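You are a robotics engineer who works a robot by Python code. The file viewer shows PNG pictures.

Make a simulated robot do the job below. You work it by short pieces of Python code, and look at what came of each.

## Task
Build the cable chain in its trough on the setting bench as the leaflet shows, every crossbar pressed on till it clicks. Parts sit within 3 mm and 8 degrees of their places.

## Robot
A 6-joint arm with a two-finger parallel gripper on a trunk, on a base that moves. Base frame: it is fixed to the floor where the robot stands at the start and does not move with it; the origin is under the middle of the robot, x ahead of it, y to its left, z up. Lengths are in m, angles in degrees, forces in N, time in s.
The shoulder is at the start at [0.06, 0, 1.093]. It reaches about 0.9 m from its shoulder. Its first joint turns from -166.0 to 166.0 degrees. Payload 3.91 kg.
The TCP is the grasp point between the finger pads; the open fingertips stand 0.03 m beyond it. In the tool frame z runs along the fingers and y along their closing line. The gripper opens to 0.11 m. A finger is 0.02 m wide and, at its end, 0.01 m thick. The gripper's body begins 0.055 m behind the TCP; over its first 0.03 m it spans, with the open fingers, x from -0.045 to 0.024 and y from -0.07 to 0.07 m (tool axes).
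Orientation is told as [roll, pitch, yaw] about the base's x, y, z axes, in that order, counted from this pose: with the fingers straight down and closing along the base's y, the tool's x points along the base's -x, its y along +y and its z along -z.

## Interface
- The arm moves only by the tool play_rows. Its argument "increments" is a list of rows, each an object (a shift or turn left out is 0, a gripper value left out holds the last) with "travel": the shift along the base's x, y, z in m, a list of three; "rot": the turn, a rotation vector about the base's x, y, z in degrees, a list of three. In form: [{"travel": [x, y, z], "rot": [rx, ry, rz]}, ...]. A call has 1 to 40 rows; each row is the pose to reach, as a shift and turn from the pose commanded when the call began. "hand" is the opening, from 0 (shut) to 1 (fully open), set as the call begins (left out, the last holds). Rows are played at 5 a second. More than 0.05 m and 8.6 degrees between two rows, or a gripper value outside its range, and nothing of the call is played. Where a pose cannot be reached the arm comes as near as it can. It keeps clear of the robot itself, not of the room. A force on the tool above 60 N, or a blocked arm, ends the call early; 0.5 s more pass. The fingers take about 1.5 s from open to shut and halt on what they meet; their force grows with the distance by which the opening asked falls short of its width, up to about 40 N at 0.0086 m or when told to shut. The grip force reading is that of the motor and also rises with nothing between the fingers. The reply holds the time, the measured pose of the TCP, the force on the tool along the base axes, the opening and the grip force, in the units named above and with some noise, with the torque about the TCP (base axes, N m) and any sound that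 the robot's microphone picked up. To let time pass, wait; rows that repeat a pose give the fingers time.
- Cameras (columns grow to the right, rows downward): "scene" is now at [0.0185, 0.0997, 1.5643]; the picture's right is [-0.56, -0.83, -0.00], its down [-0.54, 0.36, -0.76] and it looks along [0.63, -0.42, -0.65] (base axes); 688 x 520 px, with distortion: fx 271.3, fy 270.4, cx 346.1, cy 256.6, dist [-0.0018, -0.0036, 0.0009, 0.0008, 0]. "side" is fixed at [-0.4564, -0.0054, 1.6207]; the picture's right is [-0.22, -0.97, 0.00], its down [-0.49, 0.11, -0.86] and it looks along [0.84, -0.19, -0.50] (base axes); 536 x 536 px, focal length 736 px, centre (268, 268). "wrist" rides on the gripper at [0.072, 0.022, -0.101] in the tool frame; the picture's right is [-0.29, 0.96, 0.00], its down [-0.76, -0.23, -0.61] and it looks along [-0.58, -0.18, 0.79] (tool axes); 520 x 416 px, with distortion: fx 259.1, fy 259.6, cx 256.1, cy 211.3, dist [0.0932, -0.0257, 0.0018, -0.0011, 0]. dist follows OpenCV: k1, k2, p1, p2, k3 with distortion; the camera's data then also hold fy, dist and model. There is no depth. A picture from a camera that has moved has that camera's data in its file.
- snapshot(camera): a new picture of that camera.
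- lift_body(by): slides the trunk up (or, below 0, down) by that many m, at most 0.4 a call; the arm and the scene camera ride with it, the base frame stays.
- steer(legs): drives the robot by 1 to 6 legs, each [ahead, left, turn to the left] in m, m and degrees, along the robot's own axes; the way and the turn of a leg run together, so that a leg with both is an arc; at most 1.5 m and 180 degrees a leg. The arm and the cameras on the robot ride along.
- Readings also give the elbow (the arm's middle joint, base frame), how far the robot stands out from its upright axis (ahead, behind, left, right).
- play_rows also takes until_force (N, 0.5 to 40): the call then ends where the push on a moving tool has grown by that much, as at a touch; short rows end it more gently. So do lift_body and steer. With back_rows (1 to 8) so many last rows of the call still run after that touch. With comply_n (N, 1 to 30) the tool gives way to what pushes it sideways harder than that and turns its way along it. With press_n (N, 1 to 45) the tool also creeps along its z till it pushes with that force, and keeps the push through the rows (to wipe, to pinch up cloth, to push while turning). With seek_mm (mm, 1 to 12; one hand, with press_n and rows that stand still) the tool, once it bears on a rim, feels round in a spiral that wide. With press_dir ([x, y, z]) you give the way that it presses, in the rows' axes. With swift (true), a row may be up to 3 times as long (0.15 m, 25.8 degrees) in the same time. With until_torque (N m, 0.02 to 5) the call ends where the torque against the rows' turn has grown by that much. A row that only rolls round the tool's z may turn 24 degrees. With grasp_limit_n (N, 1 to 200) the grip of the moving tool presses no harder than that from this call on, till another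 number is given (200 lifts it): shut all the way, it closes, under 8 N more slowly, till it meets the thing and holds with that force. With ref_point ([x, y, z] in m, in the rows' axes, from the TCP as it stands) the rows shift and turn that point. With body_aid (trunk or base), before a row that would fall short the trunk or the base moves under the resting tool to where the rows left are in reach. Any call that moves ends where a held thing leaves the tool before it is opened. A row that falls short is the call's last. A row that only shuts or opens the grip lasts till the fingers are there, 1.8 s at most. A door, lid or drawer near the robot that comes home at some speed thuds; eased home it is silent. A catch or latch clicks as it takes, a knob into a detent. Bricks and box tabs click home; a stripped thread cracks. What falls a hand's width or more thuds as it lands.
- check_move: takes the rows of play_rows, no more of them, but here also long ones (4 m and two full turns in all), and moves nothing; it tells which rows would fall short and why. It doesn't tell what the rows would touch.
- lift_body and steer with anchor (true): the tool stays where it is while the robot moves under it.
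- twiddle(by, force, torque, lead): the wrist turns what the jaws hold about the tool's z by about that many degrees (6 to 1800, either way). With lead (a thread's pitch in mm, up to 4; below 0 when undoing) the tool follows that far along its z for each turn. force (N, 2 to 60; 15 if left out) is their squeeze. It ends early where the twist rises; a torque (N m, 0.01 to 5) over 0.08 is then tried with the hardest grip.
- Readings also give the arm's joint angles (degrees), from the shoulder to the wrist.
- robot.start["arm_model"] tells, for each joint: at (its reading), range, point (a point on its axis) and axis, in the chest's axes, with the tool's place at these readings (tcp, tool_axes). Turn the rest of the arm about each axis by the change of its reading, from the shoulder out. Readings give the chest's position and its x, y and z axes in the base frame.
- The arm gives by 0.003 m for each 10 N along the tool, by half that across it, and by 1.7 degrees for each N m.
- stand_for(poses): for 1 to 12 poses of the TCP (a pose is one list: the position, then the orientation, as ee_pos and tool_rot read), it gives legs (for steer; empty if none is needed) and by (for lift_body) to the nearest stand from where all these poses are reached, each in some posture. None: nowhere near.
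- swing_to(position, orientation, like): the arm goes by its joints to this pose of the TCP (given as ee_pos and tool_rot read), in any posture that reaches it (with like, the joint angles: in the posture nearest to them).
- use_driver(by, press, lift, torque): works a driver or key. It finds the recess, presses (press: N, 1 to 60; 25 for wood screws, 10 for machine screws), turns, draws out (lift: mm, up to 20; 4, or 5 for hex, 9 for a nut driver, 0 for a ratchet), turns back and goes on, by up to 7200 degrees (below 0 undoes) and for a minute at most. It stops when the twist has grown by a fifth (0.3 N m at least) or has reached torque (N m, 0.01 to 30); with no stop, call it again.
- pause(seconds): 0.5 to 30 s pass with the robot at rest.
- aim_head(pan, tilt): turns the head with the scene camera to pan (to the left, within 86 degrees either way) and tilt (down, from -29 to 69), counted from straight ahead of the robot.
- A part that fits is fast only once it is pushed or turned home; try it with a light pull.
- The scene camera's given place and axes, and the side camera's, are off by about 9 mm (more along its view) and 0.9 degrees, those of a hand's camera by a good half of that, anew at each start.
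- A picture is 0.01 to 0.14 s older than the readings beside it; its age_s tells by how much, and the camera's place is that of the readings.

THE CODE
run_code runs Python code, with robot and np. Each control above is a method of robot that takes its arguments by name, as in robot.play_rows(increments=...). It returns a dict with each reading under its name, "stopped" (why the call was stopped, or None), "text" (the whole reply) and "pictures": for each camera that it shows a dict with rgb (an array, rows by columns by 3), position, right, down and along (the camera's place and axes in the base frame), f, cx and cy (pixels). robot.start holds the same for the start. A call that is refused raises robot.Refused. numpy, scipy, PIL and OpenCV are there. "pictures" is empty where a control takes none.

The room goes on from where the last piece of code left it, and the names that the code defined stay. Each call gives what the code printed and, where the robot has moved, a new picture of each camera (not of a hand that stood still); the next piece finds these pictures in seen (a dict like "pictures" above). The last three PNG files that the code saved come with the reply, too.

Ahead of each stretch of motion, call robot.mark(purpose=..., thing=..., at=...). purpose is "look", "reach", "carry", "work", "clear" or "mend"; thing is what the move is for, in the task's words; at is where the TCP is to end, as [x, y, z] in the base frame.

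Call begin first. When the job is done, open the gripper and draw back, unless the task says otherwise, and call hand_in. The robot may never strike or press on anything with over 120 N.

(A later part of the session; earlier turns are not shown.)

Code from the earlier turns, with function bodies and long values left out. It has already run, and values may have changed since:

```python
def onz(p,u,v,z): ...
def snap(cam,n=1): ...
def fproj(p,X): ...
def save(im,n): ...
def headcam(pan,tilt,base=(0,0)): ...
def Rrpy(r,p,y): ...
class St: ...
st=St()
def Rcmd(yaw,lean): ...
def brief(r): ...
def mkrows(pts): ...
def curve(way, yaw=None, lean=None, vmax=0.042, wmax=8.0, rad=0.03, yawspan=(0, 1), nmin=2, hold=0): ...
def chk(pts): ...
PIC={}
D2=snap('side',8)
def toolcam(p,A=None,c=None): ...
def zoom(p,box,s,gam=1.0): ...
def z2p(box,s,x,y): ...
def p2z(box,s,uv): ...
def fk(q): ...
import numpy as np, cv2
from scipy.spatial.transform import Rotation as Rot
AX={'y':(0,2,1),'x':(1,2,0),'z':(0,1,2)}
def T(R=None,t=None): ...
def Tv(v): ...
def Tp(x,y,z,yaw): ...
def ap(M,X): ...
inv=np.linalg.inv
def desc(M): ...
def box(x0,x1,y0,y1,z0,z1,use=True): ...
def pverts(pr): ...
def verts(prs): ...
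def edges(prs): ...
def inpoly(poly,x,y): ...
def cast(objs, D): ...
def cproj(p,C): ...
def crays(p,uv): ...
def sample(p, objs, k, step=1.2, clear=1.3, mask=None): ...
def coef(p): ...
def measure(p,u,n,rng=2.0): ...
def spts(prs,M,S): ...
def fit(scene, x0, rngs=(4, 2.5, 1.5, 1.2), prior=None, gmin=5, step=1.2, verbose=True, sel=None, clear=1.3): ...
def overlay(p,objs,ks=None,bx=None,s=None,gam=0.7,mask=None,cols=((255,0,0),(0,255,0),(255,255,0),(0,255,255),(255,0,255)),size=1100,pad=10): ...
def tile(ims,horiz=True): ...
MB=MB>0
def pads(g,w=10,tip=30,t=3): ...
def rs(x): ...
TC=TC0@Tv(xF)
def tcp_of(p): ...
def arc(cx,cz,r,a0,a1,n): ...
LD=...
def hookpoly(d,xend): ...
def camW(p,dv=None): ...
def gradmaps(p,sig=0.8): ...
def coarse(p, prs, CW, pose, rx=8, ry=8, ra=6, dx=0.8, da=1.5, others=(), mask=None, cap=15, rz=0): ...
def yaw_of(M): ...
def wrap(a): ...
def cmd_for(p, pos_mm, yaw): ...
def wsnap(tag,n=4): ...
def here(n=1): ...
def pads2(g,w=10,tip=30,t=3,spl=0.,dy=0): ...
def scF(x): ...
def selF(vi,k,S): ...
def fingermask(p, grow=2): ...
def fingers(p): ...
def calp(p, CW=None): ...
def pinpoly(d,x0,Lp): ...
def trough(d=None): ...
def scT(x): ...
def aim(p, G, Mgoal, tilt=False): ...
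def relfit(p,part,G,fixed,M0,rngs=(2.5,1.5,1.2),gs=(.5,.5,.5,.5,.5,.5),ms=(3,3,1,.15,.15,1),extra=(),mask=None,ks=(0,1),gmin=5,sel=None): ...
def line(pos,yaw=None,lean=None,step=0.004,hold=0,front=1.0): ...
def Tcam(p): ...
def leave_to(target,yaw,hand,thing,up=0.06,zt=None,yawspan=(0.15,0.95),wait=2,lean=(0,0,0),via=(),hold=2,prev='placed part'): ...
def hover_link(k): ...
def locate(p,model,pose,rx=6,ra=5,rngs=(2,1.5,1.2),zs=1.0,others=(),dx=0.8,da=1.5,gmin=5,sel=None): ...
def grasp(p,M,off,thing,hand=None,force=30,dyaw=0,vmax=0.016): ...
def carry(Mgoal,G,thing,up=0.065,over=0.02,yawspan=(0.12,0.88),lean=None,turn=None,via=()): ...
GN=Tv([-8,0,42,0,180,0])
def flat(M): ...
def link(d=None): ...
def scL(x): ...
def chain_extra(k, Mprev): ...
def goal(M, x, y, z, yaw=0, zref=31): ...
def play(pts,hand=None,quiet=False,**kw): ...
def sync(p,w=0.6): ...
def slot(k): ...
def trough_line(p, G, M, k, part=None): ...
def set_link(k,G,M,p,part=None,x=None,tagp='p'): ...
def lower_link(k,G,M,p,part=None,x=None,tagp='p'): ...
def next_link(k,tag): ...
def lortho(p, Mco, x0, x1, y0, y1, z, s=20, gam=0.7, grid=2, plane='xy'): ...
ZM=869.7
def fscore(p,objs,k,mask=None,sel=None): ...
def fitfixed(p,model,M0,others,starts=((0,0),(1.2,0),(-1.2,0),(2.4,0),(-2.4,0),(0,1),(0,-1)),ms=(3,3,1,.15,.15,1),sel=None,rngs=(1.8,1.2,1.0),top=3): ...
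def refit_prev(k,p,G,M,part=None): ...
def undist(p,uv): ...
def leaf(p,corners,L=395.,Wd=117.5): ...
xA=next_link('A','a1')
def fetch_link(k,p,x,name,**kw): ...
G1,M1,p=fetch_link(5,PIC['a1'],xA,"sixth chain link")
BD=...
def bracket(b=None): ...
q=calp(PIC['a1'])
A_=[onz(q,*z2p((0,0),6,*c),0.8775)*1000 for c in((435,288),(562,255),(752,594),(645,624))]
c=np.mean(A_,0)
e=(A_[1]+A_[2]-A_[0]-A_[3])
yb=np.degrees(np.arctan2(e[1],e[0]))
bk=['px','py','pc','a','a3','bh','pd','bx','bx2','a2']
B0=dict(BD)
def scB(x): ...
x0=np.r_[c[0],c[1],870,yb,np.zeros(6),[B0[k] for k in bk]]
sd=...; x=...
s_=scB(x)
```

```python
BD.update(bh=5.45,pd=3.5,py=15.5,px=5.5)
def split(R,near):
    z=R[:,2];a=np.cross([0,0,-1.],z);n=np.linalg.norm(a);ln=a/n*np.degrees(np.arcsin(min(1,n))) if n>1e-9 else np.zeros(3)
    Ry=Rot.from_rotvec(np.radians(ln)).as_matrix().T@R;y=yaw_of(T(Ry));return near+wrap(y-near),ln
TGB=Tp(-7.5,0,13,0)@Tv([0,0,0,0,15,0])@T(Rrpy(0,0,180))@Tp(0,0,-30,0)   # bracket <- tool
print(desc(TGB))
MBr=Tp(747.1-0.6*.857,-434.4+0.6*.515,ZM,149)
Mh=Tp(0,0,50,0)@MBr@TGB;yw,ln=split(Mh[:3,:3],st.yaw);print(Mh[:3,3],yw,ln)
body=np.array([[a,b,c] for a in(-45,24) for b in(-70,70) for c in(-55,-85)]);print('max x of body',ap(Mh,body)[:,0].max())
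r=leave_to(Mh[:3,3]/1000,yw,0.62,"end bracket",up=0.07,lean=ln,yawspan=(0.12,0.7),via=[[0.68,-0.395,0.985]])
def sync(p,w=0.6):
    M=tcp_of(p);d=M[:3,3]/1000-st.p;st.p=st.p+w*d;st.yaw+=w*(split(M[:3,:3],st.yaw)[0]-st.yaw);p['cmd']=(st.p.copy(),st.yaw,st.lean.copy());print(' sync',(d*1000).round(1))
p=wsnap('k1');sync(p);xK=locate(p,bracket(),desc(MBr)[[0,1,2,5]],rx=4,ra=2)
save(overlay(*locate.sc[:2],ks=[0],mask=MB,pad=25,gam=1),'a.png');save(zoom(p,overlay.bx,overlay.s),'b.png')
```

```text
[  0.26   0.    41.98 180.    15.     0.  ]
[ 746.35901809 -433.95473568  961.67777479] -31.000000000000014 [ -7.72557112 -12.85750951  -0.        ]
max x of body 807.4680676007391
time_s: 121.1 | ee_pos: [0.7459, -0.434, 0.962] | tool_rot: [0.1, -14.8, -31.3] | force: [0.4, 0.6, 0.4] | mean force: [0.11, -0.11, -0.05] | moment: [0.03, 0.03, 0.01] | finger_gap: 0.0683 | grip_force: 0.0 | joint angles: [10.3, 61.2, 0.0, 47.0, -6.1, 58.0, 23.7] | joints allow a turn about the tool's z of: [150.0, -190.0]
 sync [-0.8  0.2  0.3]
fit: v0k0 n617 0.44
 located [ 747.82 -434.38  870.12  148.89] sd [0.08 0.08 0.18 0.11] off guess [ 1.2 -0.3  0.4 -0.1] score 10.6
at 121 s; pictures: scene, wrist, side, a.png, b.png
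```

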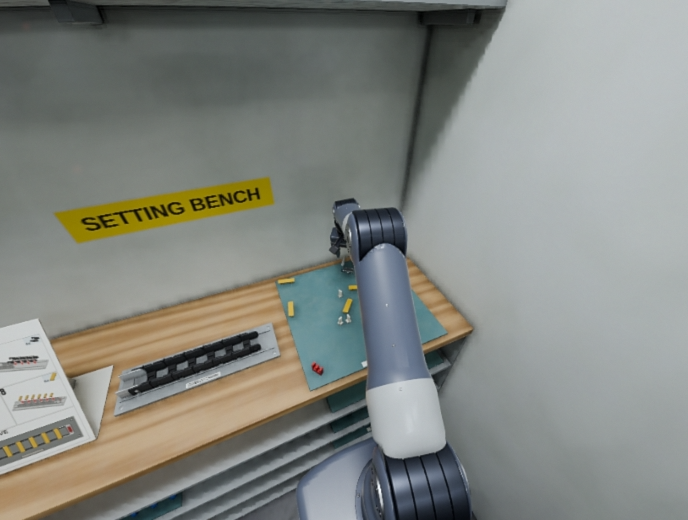

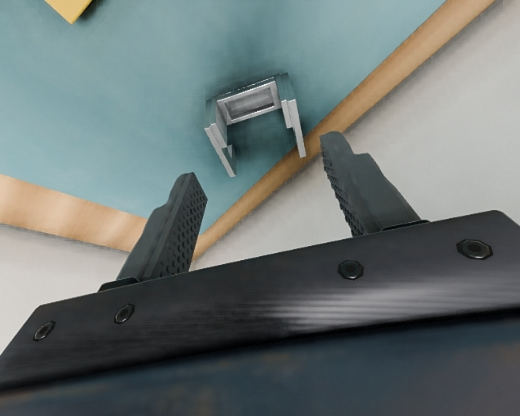

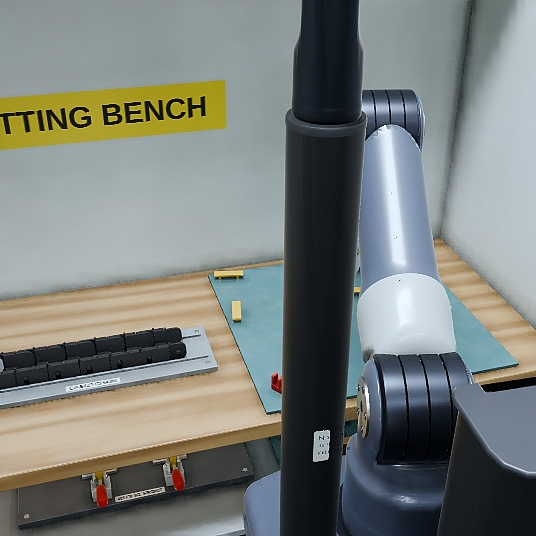

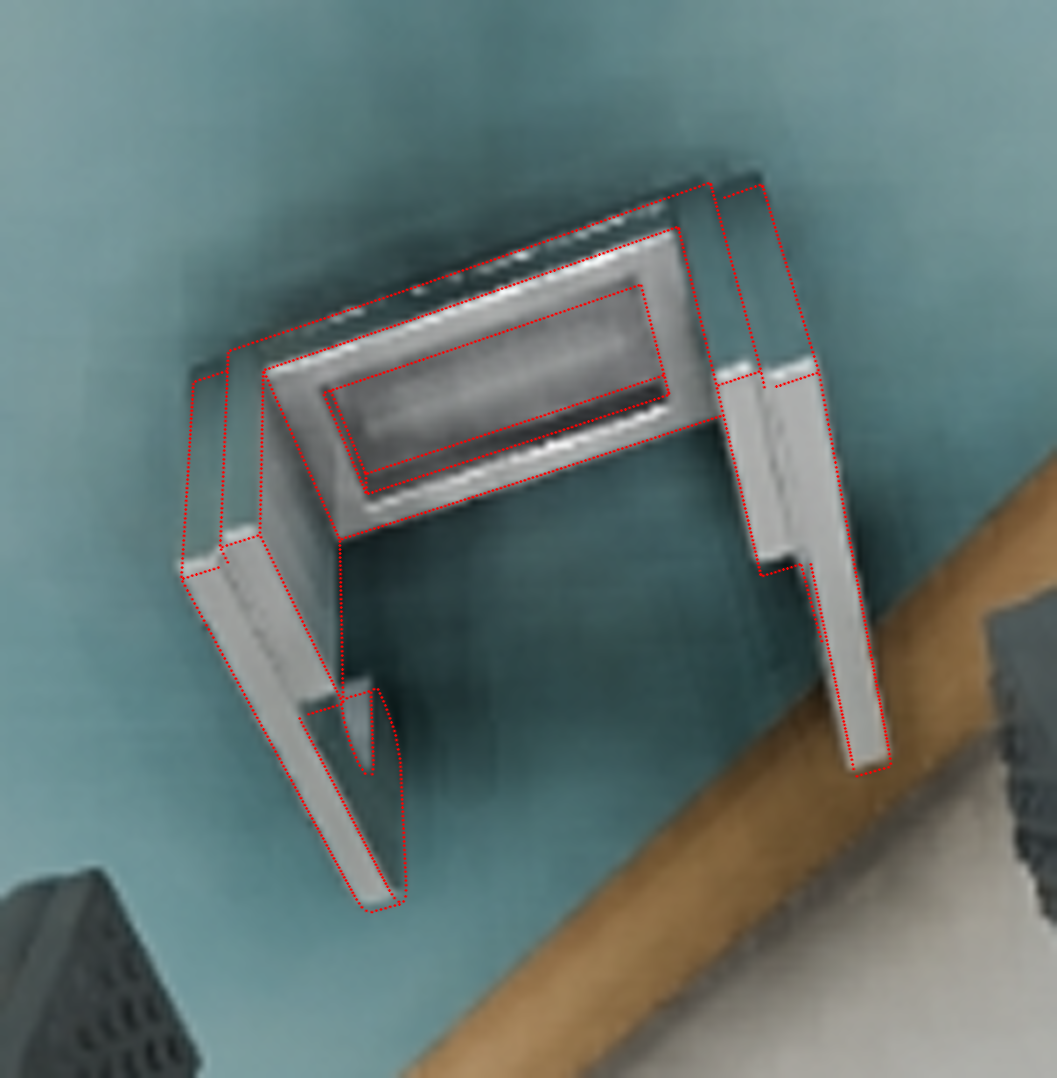

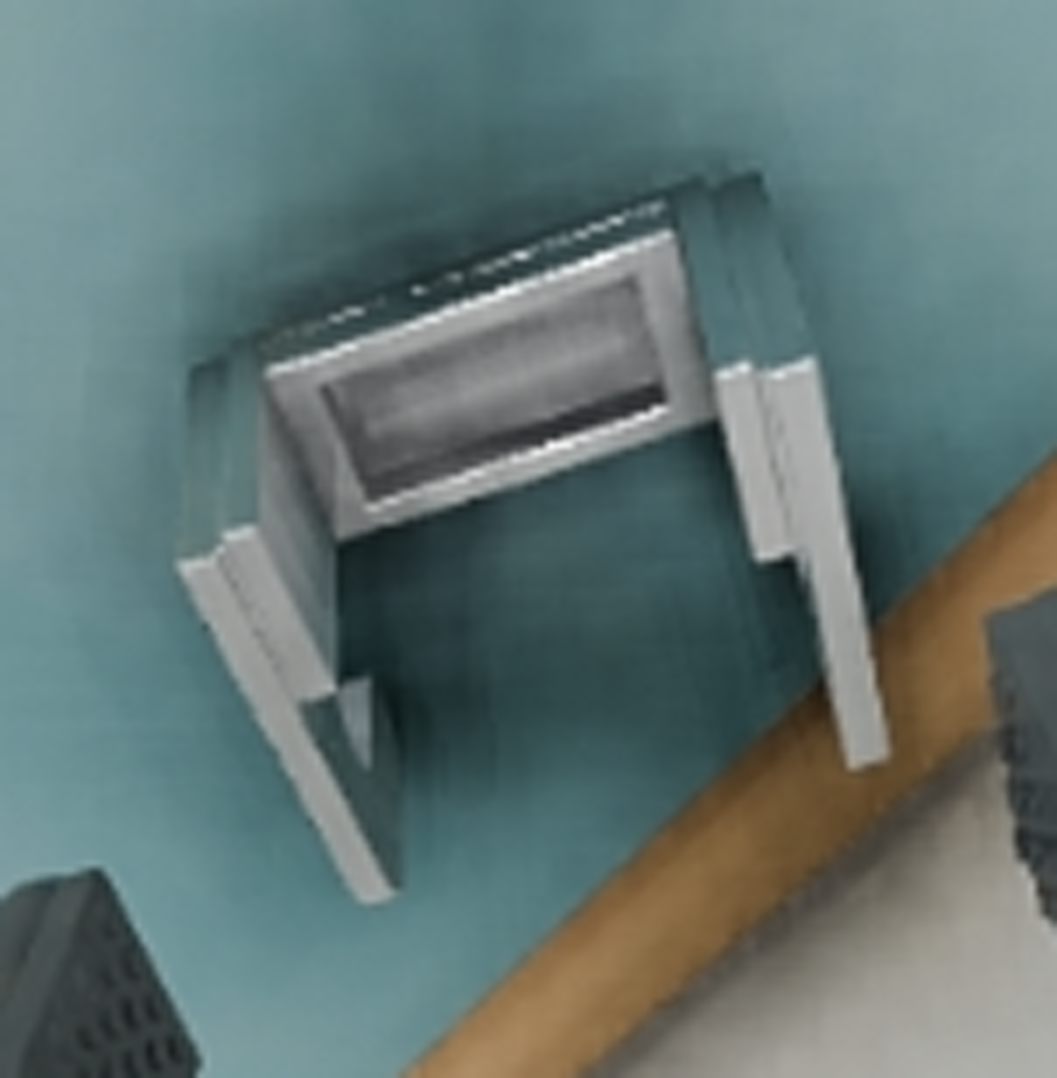

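```python
BD.update(bh=7.4,pd=5,py=15.3,px=6.3,pc=0,a3=8.8)
bk=['px','py','pc','a','a3','bh','pd','bx','bx2','a2','H','Lh'];B0=dict(BD)
def scB(x):
    b=dict(B0);b.update(zip(bk,x[16:]));m=bracket(b);M=Tp(*x[:4])
    return [(PIC['k1'],[(m,camW(PIC['k1'])@M)],[0],MB),(PIC['a1'],[(m,camW(PIC['a1'],x[4:10])@M)],[0],MB),(PIC['g6'],[(m,camW(PIC['g6'],x[10:16])@M)],[0],MB)]
best=[]
for dx in (0.6,1.2):
    M0=Tp(*xK)@Tp(dx,0,0,0);x0=np.r_[desc(M0)[[0,1,2,5]],np.zeros(12),[B0[k] for k in bk]]
    x,sd=fit(scB,x0,rngs=(3,2,1.5,1.2),prior=lambda x:np.r_[(x[2]-870),x[4:16]/np.tile([1,1,1,.15,.15,.15],2),(x[16:]-x0[16:])/[1,1,.5,.15,.5,.5,1,.3,.3,.2,.2,.2]]*.6)
    print(x[:16].round(2),{k:round(v,2) for k,v in zip(bk,x[16:].tolist())},[round(fscore(*s[:2],0),3) for s in scB(x)]);best.append((sum(fscore(*s[:2],0) for s in scB(x)),x))
x=max(best,key=lambda a:a[0])[1];xBr=x
s_=scB(x);save(tile([overlay(*s_[0][:2],size=800,gam=1),overlay(*s_[1][:2],size=800,gam=1)]),'a.png')
```

```text
fit: v0k0 n661 0.31 v1k0 n861 0.31 v2k0 n678 0.29
[ 746.92 -433.84  869.67  148.94   -0.34   -0.14   -0.1     0.01    0.     -0.02   -0.49    0.37    0.47   -0.01   -0.01   -0.07] {'px': 6.43, 'py': 15.36, 'pc': 0.13, 'a': 7.74, 'a3': 8.99, 'bh': 7.81, 'pd': 3.58, 'bx': 9.26, 'bx2': 9.2, 'a2': 9.24, 'H': 31.37, 'Lh': 38.72} [np.float64(0.659), np.float64(0.655), np.float64(0.441)]
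fit: v0k0 n690 0.24 v1k0 n866 0.26 v2k0 n937 0.31
[ 747.15 -434.01  869.92  148.97   -0.25   -0.16    0.05    0.03   -0.01   -0.04   -0.7    -0.28   -1.65    0.05   -0.01   -0.03] {'px': 6.5, 'py': 15.61, 'pc': -0.81, 'a': 8.02, 'a3': 9.39, 'bh': 5.47, 'pd': 4.48, 'bx': 10.22, 'bx2': 8.45, 'a2': 9.02, 'H': 31.05, 'Lh': 38.63} [np.float64(0.717), np.float64(0.701), np.float64(0.681)]
at 121 s; pictures: a.png
```

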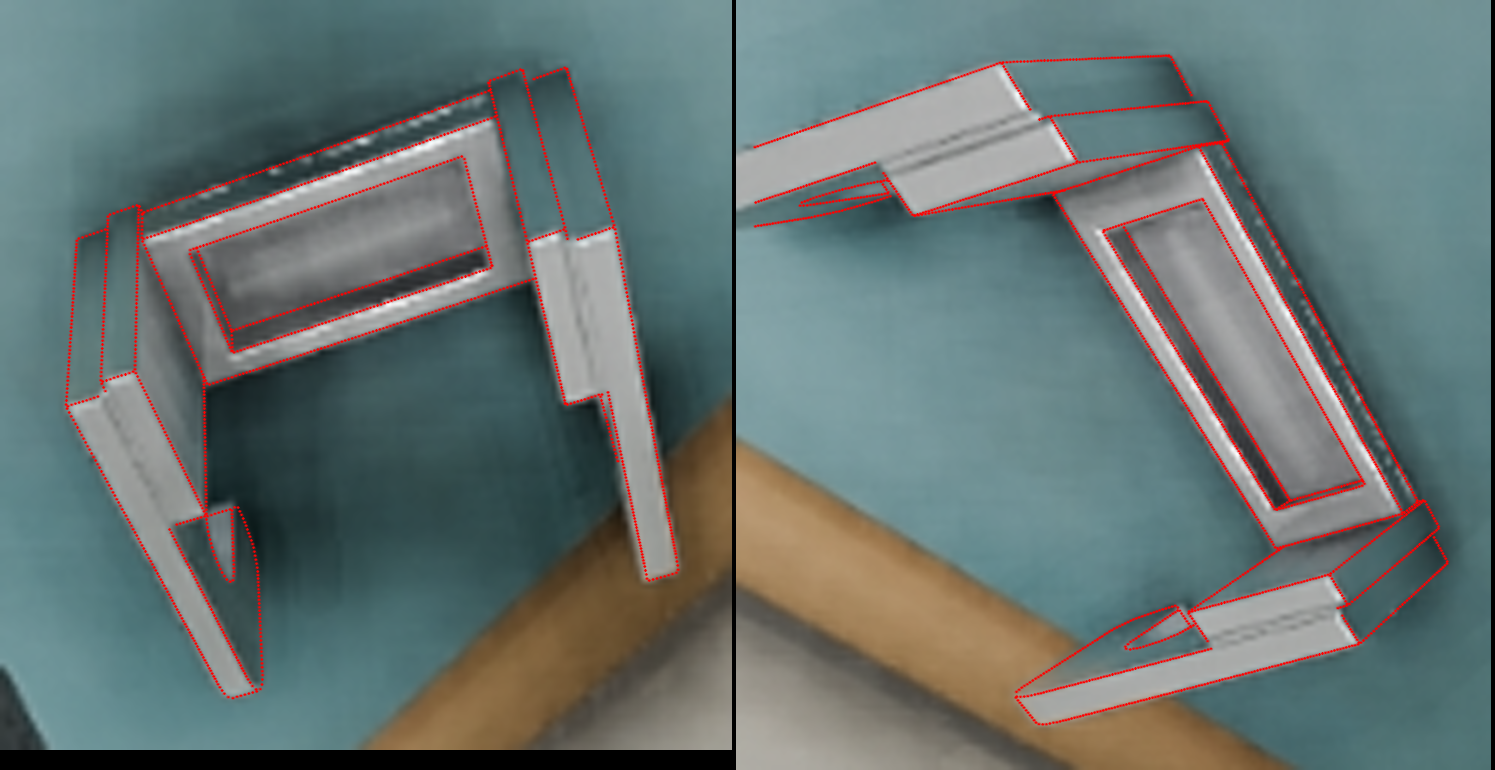

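```python
BD.update(px=6.45,py=15.4,pc=0,a=7.8,a3=9.2,bh=7.6,pd=5,bx=9.3,bx2=9.2,a2=9.2,H=31.2,Lh=38.6)
MK=Tp(747.0,-433.9,869.8,148.95)
def cmd_to(p,Mt):
    # commanded pose for true tool pose Mt, in the world as picture p sees it
    Mn=tcp_of(p);c=p['cmd'];y1,ln=split(Mt[:3,:3],c[1]);y0=split(Mn[:3,:3],c[1])[0]
    return c[0]+(Mt[:3,3]-Mn[:3,3])/1000,c[1]+(y1-y0),ln
def grasp2(p,Mt,thing,hand=None,force=30,vmax=0.016,close=True):
    pos,yw,ln=cmd_to(p,Mt)
    robot.mark(purpose="reach",thing=thing,at=pos.round(4).tolist())
    pts=curve([[pos[0],pos[1],st.p[2]-0.35*(st.p[2]-pos[2])],pos],yaw=yw,lean=ln,vmax=vmax,rad=0.008,yawspan=(0,.5))
    if not chk(pts): raise Exception('reach')
    r=play(pts,hand=hand)
    if r['stopped'] or abs(r['force'][2])>4: raise Exception('touch on the way down')
    return play(here(1),hand=0,grasp_limit_n=force) if close else r
def carry2(Mt,thing,up=0.065,over=0.02,yawspan=(0.12,0.88),via=(),near=None):
    pos=Mt[:3,3]/1000;yw,ln=split(Mt[:3,:3],st.yaw if near is None else near);zt=max(st.p[2]+up,pos[2]+over)
    pts=curve([[st.p[0],st.p[1],zt]]+list(via)+[pos+[0,0,over],pos],yaw=yw,lean=ln,rad=0.035,yawspan=yawspan,hold=2)
    if not chk(pts): raise Exception('reach')
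    robot.mark(purpose="carry",thing=thing,at=pos.round(4).tolist())
    return play(pts)
r=grasp2(PIC['k1'],MK@TGB,"end bracket",force=35)
assert 0.054<r['finger_gap']<0.058
wsnap('k2')
L6=Tp(543.3,-52.6,873.1,-86.5)
r=carry2(L6@Tp(47.3,0,40,0)@TGB,"end bracket",yawspan=(0.25,0.9),via=[[0.66,-0.32,0.985]])
p=wsnap('p7a');sync(p);C=camW(p)
save(overlay(p,[(bracket(),inv(TC)@inv(TGB)),(link(),C@L6),(link(),C@L6@Tp(-47.5,0,0,0)),fingers(p)],ks=[0,1],mask=MB,bx=(150,40,370,260),s=5),'a.png')
```

```text
time_s: 122.6 | ee_pos: [0.7475, -0.4341, 0.9118] | tool_rot: [0.0, -14.8, -30.9] | force: [-0.2, 0.4, 1.4] | moment: [0.03, 0.0, -0.01] | finger_gap: 0.0683 | grip_force: 0.1 | joint angles: [10.3, 65.5, 0.0, 47.7, -6.4, 53.0, 23.8] | joints allow a turn about the tool's z of: [140.0, -190.0]
time_s: 123.7 | ee_pos: [0.7485, -0.4337, 0.9121] | tool_rot: [0.0, -14.7, -30.9] | force: [0.6, -0.9, -0.2] | mean force: [-0.08, -0.14, 0.06] | moment: [-0.04, -0.06, -0.03] | finger_gap: 0.0565 | grip_force: 32.2 | joint angles: [10.2, 65.6, 0.0, 47.4, -6.4, 53.3, 23.9] | joints allow a turn about the tool's z of: [140.0, -190.0]
time_s: 130.0 | ee_pos: [0.5473, -0.0995, 0.9554] | tool_rot: [0.1, -15.0, 93.7] | force: [0.6, -0.6, -3.3] | mean force: [0.09, -0.4, -1.41] | moment: [-0.01, -0.01, 0.03] | finger_gap: 0.0565 | grip_force: 31.6 | joint angles: [-17.6, 43.0, 0.0, 83.9, 18.9, 50.9, -87.7] | joints allow a turn about the tool's z of: [260.0, -80.0]
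 sync [ 1.1  0.5 -0.3]
at 130 s; pictures: scene, wrist, side, a.png
```

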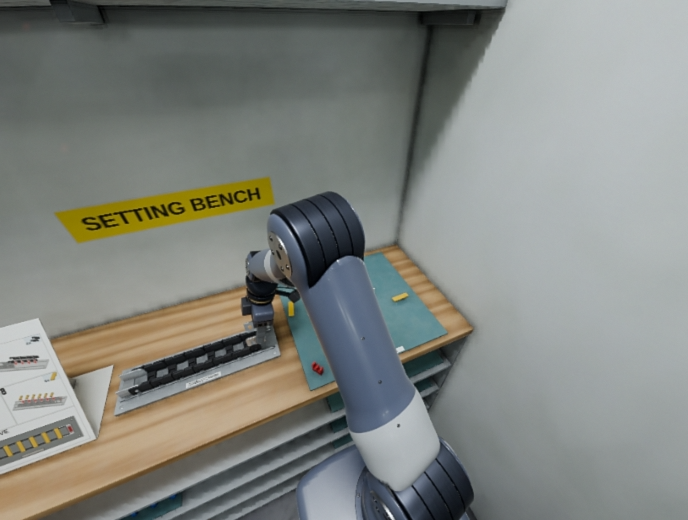

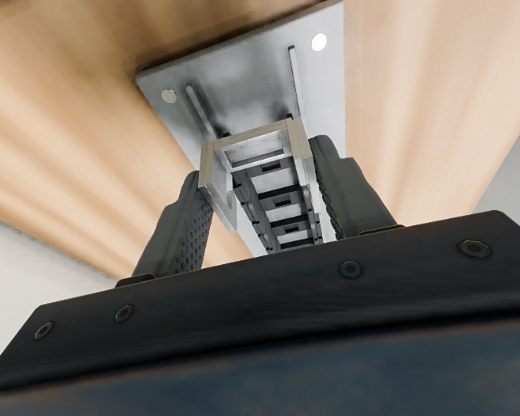

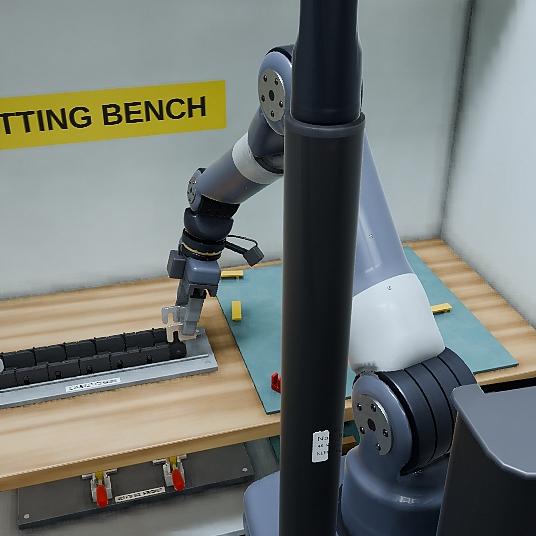

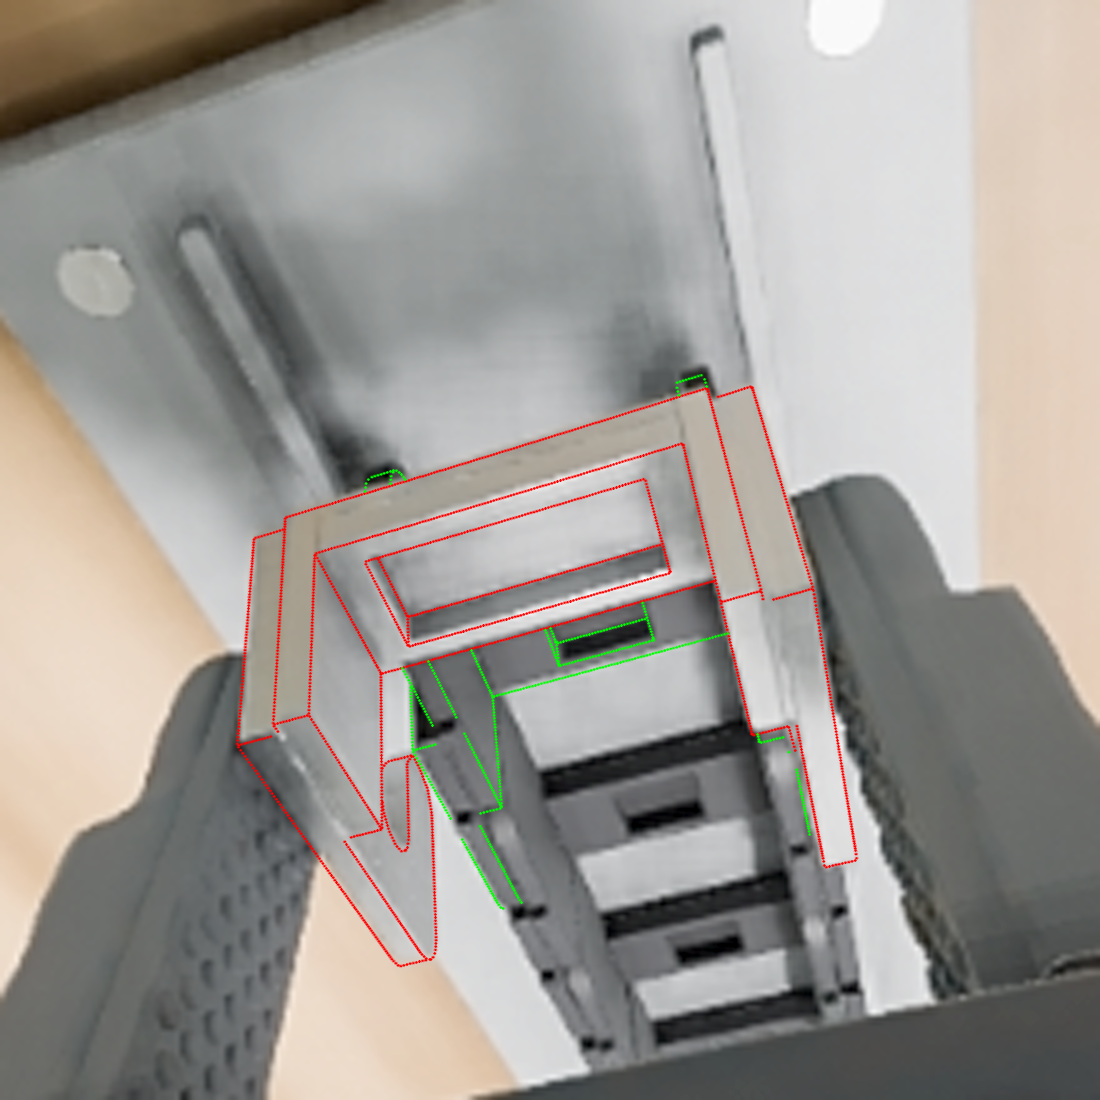

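```python
def shift(prs,dx,dy=0,dz=0):
    o=[]
    for poly,ax,lo,hi,u in prs:
        a,b,c=AX[ax];v=np.array([dx,dy,dz]);o.append((poly+[v[a],v[b]],ax,lo+v[c],hi+v[c],u))
    return o
def tail(xe=79.6,xr=71,dy=0,dz=0,w=58.9,ri=29.0):
    o=[box(-250,xe,-w,w,-6,0)]+[box(-250,xr,s*ri,s*(ri+2.85),0,5.3) for s in(1,-1)]
    return shift(o,0,dy,dz)
def fit7(p,G,M,xt0=(79.6,71,0,58.9)):
    C=camW(p);lk=link()
    def sc(x):
        Mx=C@M@Tv(x[6:12])
        return [(p,[(bracket(),inv(TC)@G@Tv(x[:6])),(lk,Mx),(lk,Mx@Tp(-47.36,x[16],0,0)),(lk,Mx@Tp(-95.4,x[17],0,0)),(tail(x[12],x[13],x[14],0,x[15]),Mx),fingers(p)],[0,1,2,3,4],MB)]
    x0=np.r_[np.zeros(12),xt0,0,0];sg=np.r_[1,.3,1,.3,.5,.3,3,3,1.5,.2,.2,.5,.6,3,.3,.3,.3,.3]
    x,sd=fit(sc,x0,rngs=(2.5,1.8,1.3,1.1),prior=lambda x:(x-x0)/sg*.6)
    print(x.round(2),'\n',sd.round(2));G=G@Tv(x[:6]);M=M@Tv(x[6:12]);print(' held',desc(inv(G)),'L6',desc(M),'\n held in L6',desc(inv(M)@tcp_of(p)@G))
    save(overlay(*sc(x)[0][:2],ks=[0,1,2,3,4],mask=MB,bx=(130,10,370,260),s=5,gam=.9),'a.png');return G,M,x
GB,M6,x7=fit7(PIC['p7a'],inv(TGB),L6)
```

```text
fit: v0k0 n790 0.32 v0k1 n159 0.34 v0k2 n255 0.27 v0k3 n182 0.33 v0k4 n460 0.25
[-0.05 -0.25 -0.73 -0.2   0.04 -0.12  1.07 -0.4   0.39 -0.09  0.    0.13 78.96 70.52 -0.17 58.61  0.19  0.5 ] 
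 [0.09 0.05 0.11 0.12 0.16 0.08 0.22 0.1  0.2  0.1  0.07 0.04 0.15 0.2  0.1  0.1  0.1  0.14]
 held [   0.29    0.1    42.71 -179.79   14.96    0.18] L6 [542.96 -53.69 873.49  -0.09   0.   -86.37] 
 held in L6 [45.77  1.03 38.59 -0.18  0.06 -0.09]
at 130 s; pictures: a.png
```

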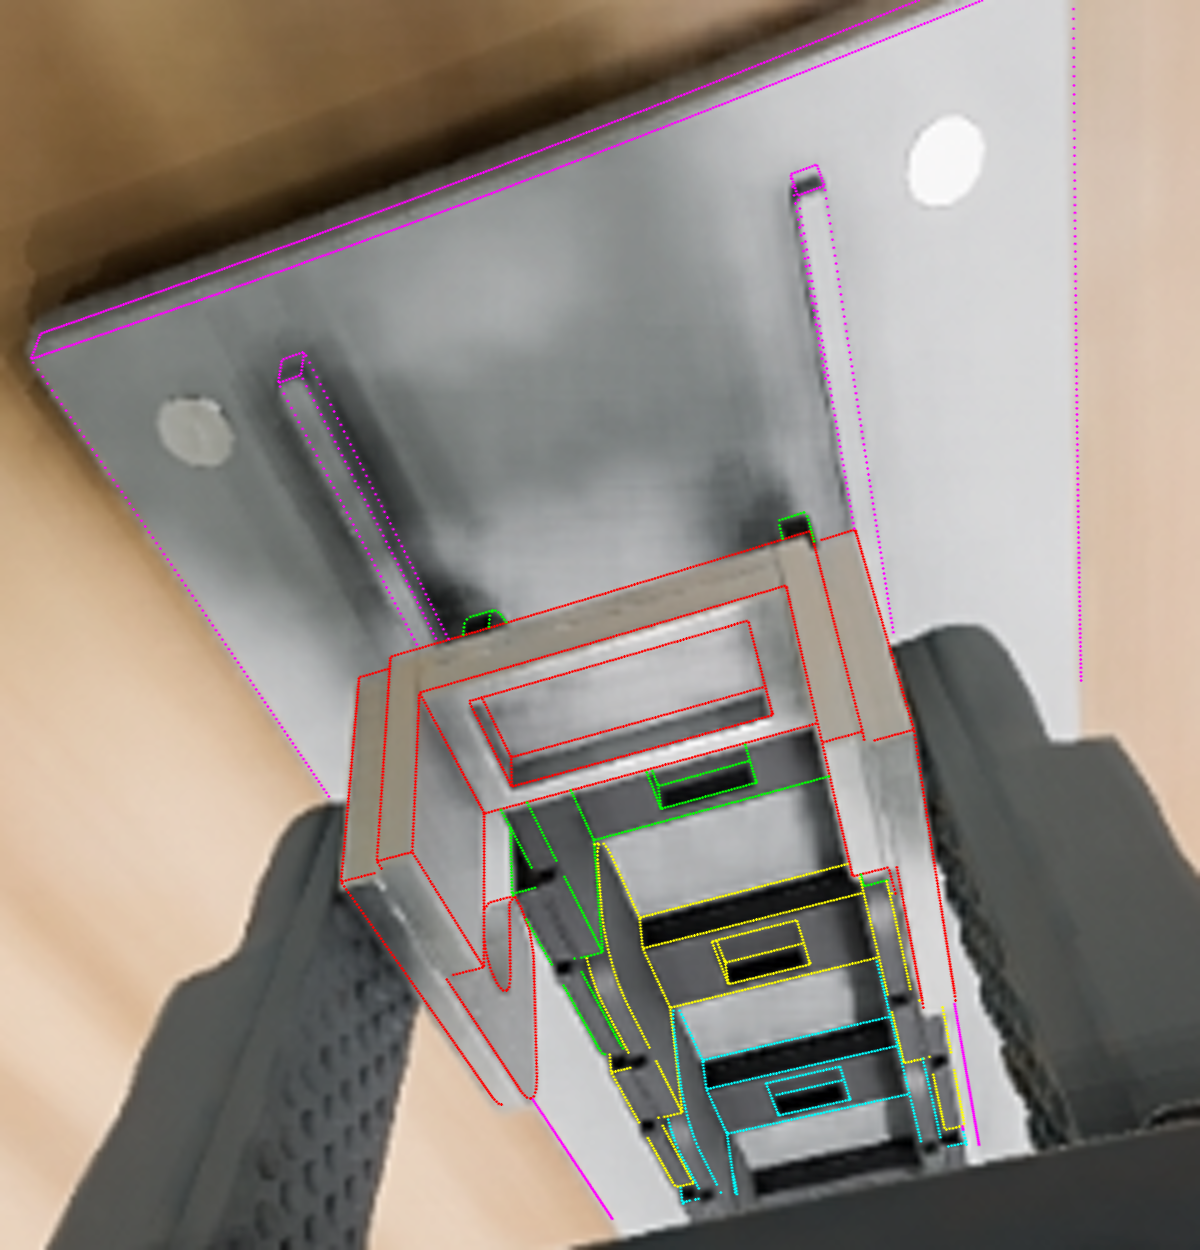

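```python
def aim(p,G,Mgoal,tilt=False):
    M=tcp_of(p);Mp=M@G;dR=Rot.from_matrix(Mgoal[:3,:3]@Mp[:3,:3].T).as_rotvec(degrees=True)
    rv=dR if tilt else np.array([0,0,dR[2]]);Rr=Rot.from_rotvec(np.radians(rv)).as_matrix()
    dt=Mgoal[:3,3]-Rr@(Mp[:3,3]-M[:3,3])-M[:3,3]
    print('shift mm',dt.round(2),'turn',dR.round(2))
    c=p['cmd'];y,ln=split(Rr@Rcmd(c[1],c[2]),c[1]);return c[0]+dt/1000,y,ln
pos,yw,ln=aim(PIC['p7a'],GB,goal(M6,47.2,0,33.8))
r=play(line(pos,yw,ln,step=0.003,front=.6,hold=2))
p=wsnap('p7b');GB,M6,x7=fit7(p,GB,flat(M6),xt0=(79.2,70.7,-.1,58.7))
```

```text
shift mm [-0.94 -1.49 -4.79] turn [-0.04 -0.28  0.09]
time_s: 130.9 | ee_pos: [0.5452, -0.1006, 0.9502] | tool_rot: [0.1, -15.0, 93.7] | force: [-0.5, -0.6, -1.2] | mean force: [0.25, -0.02, -1.8] | moment: [-0.02, -0.02, 0.0] | finger_gap: 0.0565 | grip_force: 31.9 | joint angles: [-17.5, 43.2, 0.0, 84.5, 19.1, 50.2, -88.2] | joints allow a turn about the tool's z of: [260.0, -80.0]
fit: v0k0 n729 0.31 v0k1 n152 0.37 v0k2 n258 0.27 v0k3 n177 0.37 v0k4 n556 0.27
[-0.03 -0.03 -0.02  0.07  0.08 -0.05 -0.33 -0.29 -0.2  -0.04 -0.01  0.01 79.87 70.97 -0.23 58.53  0.16  0.44] 
 [0.1  0.05 0.11 0.12 0.16 0.09 0.23 0.1  0.2  0.1  0.07 0.04 0.16 0.19 0.11 0.1  0.11 0.15]
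 held [   0.26    0.18   42.72 -179.86   14.88    0.21] L6 [542.65 -53.38 873.29  -0.04  -0.01 -86.36] 
 held in L6 [47.3  -0.58 34.22 -0.17  0.16 -0.16]
at 131 s; pictures: scene, wrist, side, a.png
```

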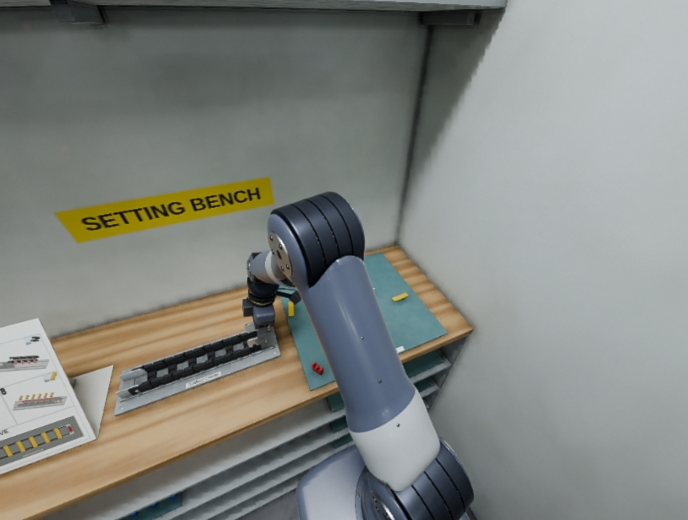

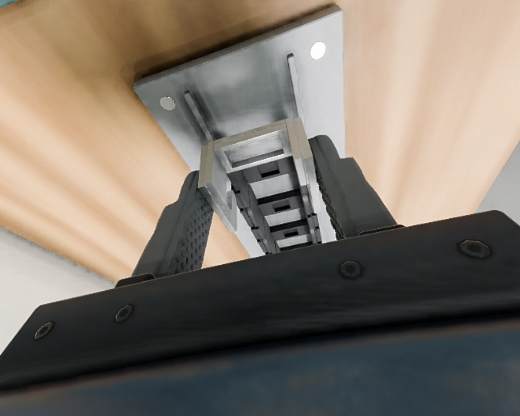

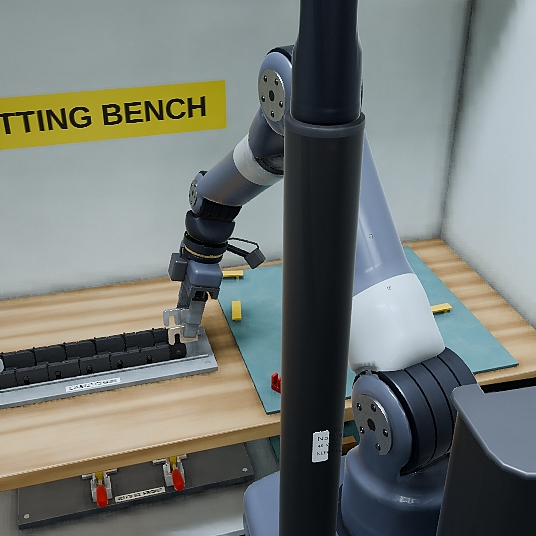

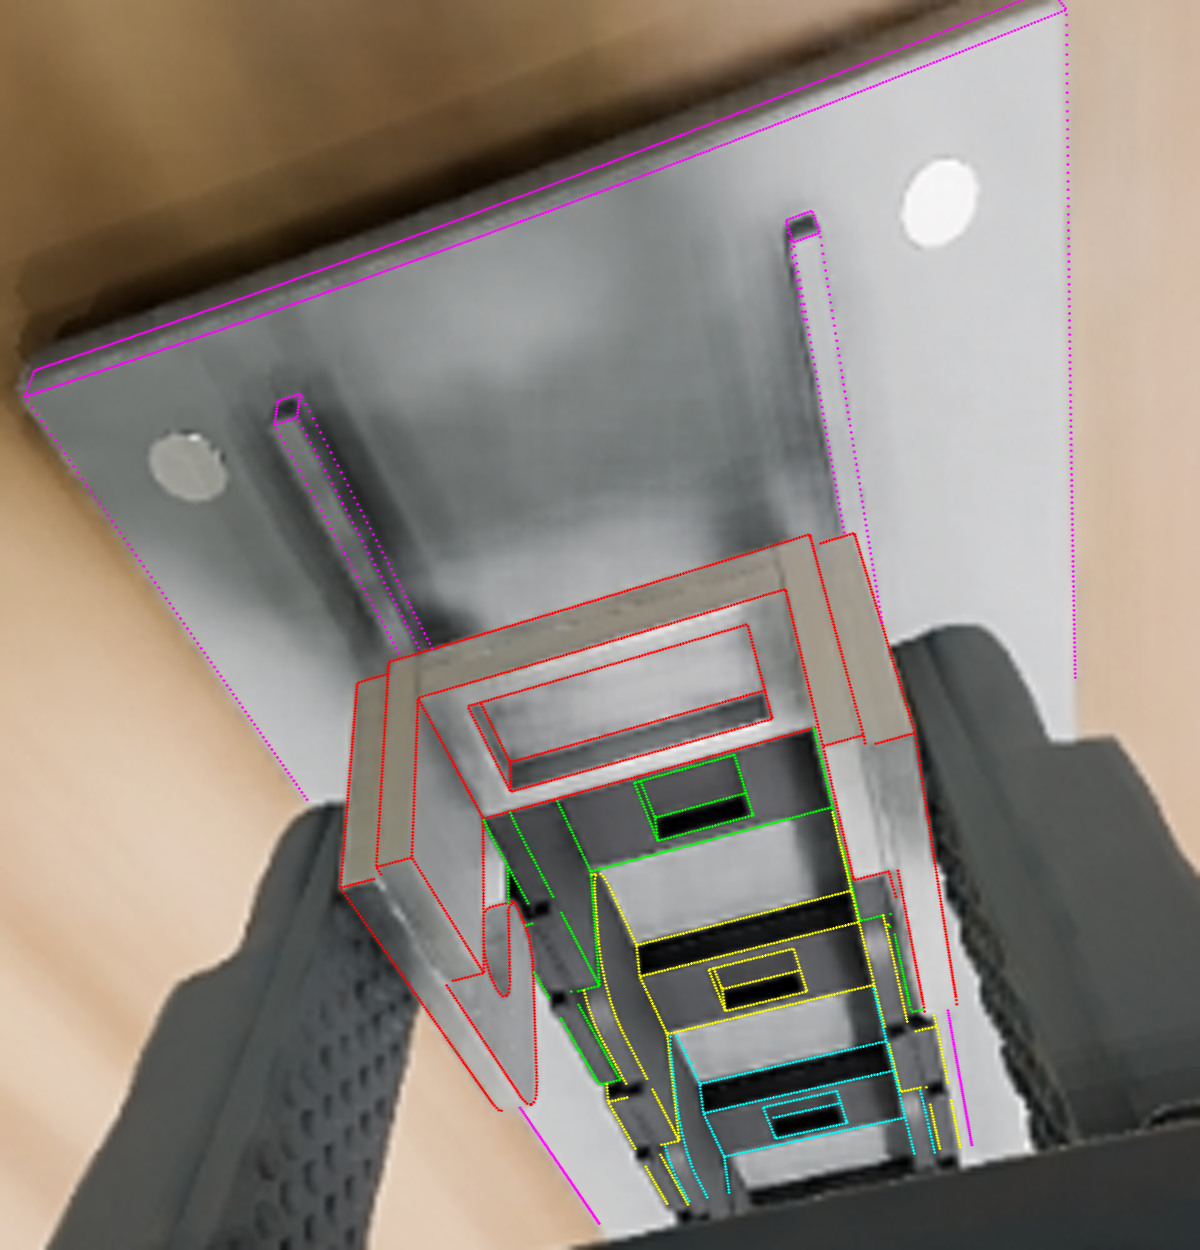

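```python
def down(pos,yw,ln,dz0,force,step=0.004,**kw):
    # sideways part first, within the first dz0 mm, then straight down
    first=np.r_[pos[:2],st.p[2]-dz0/1000];pts=line(first,yw,ln,step=0.003);sv=(st.p.copy(),st.yaw,st.lean);st.p,st.yaw,st.lean=first,yw,ln
    pts+=line(pos,step=step);st.p,st.yaw,st.lean=sv;z0=st.last['ee_pos'][2]
    r=play(pts,until_force=force,**kw);print(' went down',round((z0-r['ee_pos'][2])*1000,1));return r
pos,yw,ln=aim(PIC['p7b'],GB,goal(M6,47.2,-0.1,-4))
r=down(pos,yw,ln,1.0,6)
p=wsnap('p7c');GB2,M62,x7=fit7(p,GB,flat(tcp_of(p)@GB)@Tp(-47.3,0,0,0),xt0=(79.5,70.7,-.1,58.7))
```

```text
shift mm [  0.47   0.13 -38.23] turn [-0.13 -0.22  0.16]
time_s: 133.8 | ee_pos: [0.5459, -0.1017, 0.9153] | tool_rot: [0.1, -15.0, 93.7] | force: [0.0, 0.7, -1.0] | moment: [0.01, -0.04, -0.01] | finger_gap: 0.0565 | grip_force: 31.7 | joint angles: [-17.5, 47.1, 0.0, 85.0, 20.4, 46.0, -90.2] | joints allow a turn about the tool's z of: [260.0, -80.0] | stopped in row 11: the force on the tool changed by as much as was asked; the commanded pose now lies on the row's line, as far along as the tool got
ENDED: stopped in row 11: the force on the tool | short of aim by [ 0.2 -1.2  3.3]
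 went down 34.9
fit: v0k0 n703 0.38 v0k1 n379 0.31 v0k2 n207 0.29 v0k3 n2 0.58 v0k4 n503 0.28
[ 0.17  0.06  0.05 -0.11 -0.38  0.15 -0.06 -0.3   0.16 -0.04 -0.07  0.19 80.32 70.69 -0.34 58.51  0.05  0.05] 
 [0.11 0.06 0.12 0.13 0.15 0.12 0.18 0.07 0.14 0.09 0.07 0.05 0.12 0.15 0.08 0.1  0.12 0.29]
 held [   0.37    0.04   42.68 -179.75   15.26    0.09] L6 [542.69 -53.13 872.53  -0.04  -0.07 -86.34] 
 held in L6 [47.53  0.2  -0.17 -0.26 -0.2  -0.04]
at 134 s; pictures: scene, wrist, side, a.png
```

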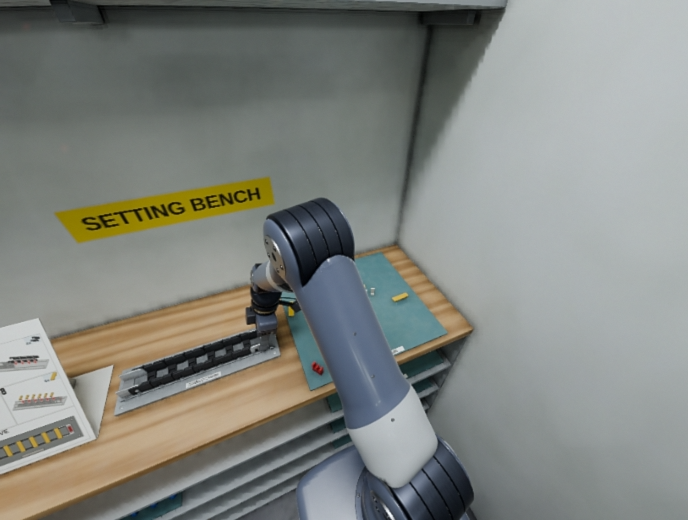

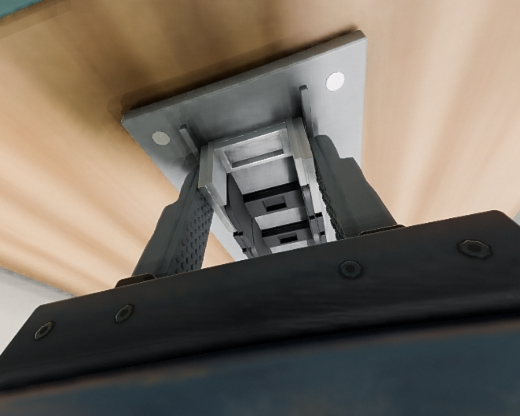

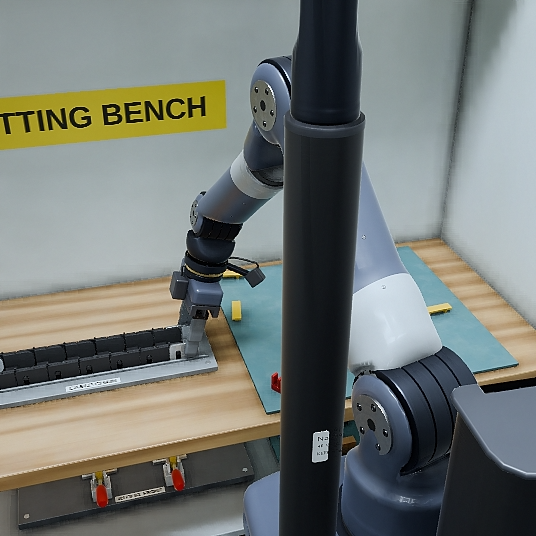

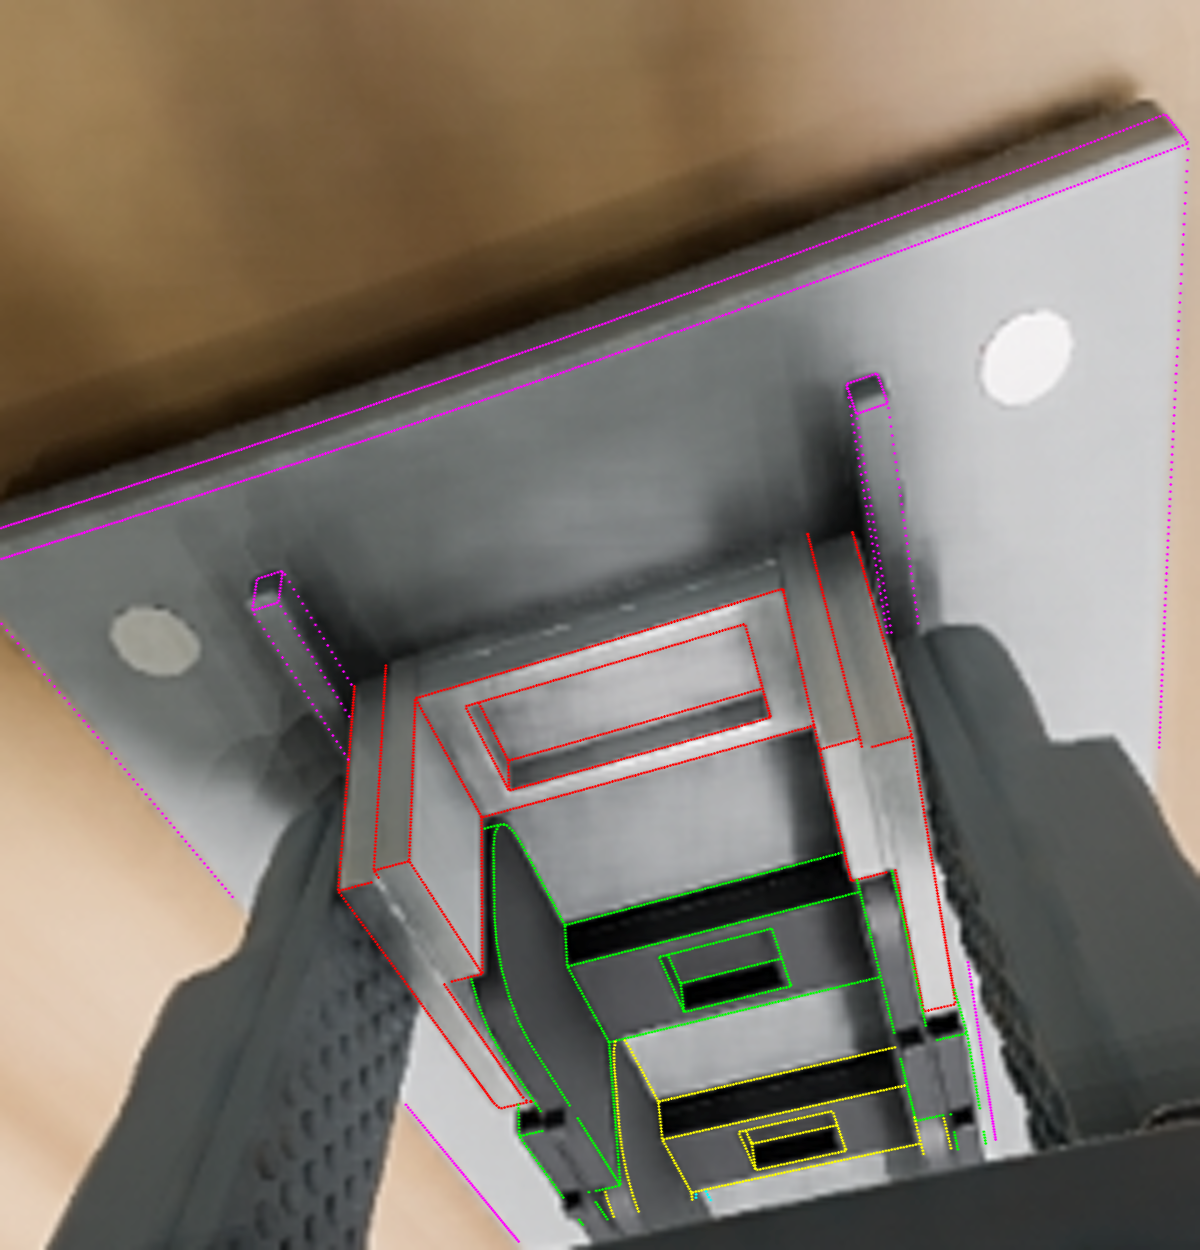

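```python
MBK=flat(tcp_of(PIC['p7c'])@GB2)
def wortho(t,c,half=22,z=874.5,s=7,gam=1):
    p=PIC[t];im=lortho(p,camW(p)@Tp(c[0],c[1],0,-90),-half,half,-half,half,z,s=s,gam=gam,grid=5);cv2.putText(im,t,(30,30),0,.6,(255,0,0),1);return im
SG={1:(535,-325),2:(534,-352),3:(637,-362),4:(616,-447),5:(612,-474),6:(411,-380)}
VS={1:['c1','c2','d1'],2:['c0','d1','c3'],3:['b1','a1','g6'],4:['e1','d1','c1'],5:['e1','d1','c1'],6:['c0','c1','c2']}
save(tile([tile([wortho(t,SG[k],s=8) for t in VS[k]]) for k in(1,2,3)],False),'a.png')
save(tile([tile([wortho(t,SG[k],s=8) for t in VS[k]]) for k in(4,5,6)],False),'b.png')
```

```text
at 134 s; pictures: a.png, b.png
```

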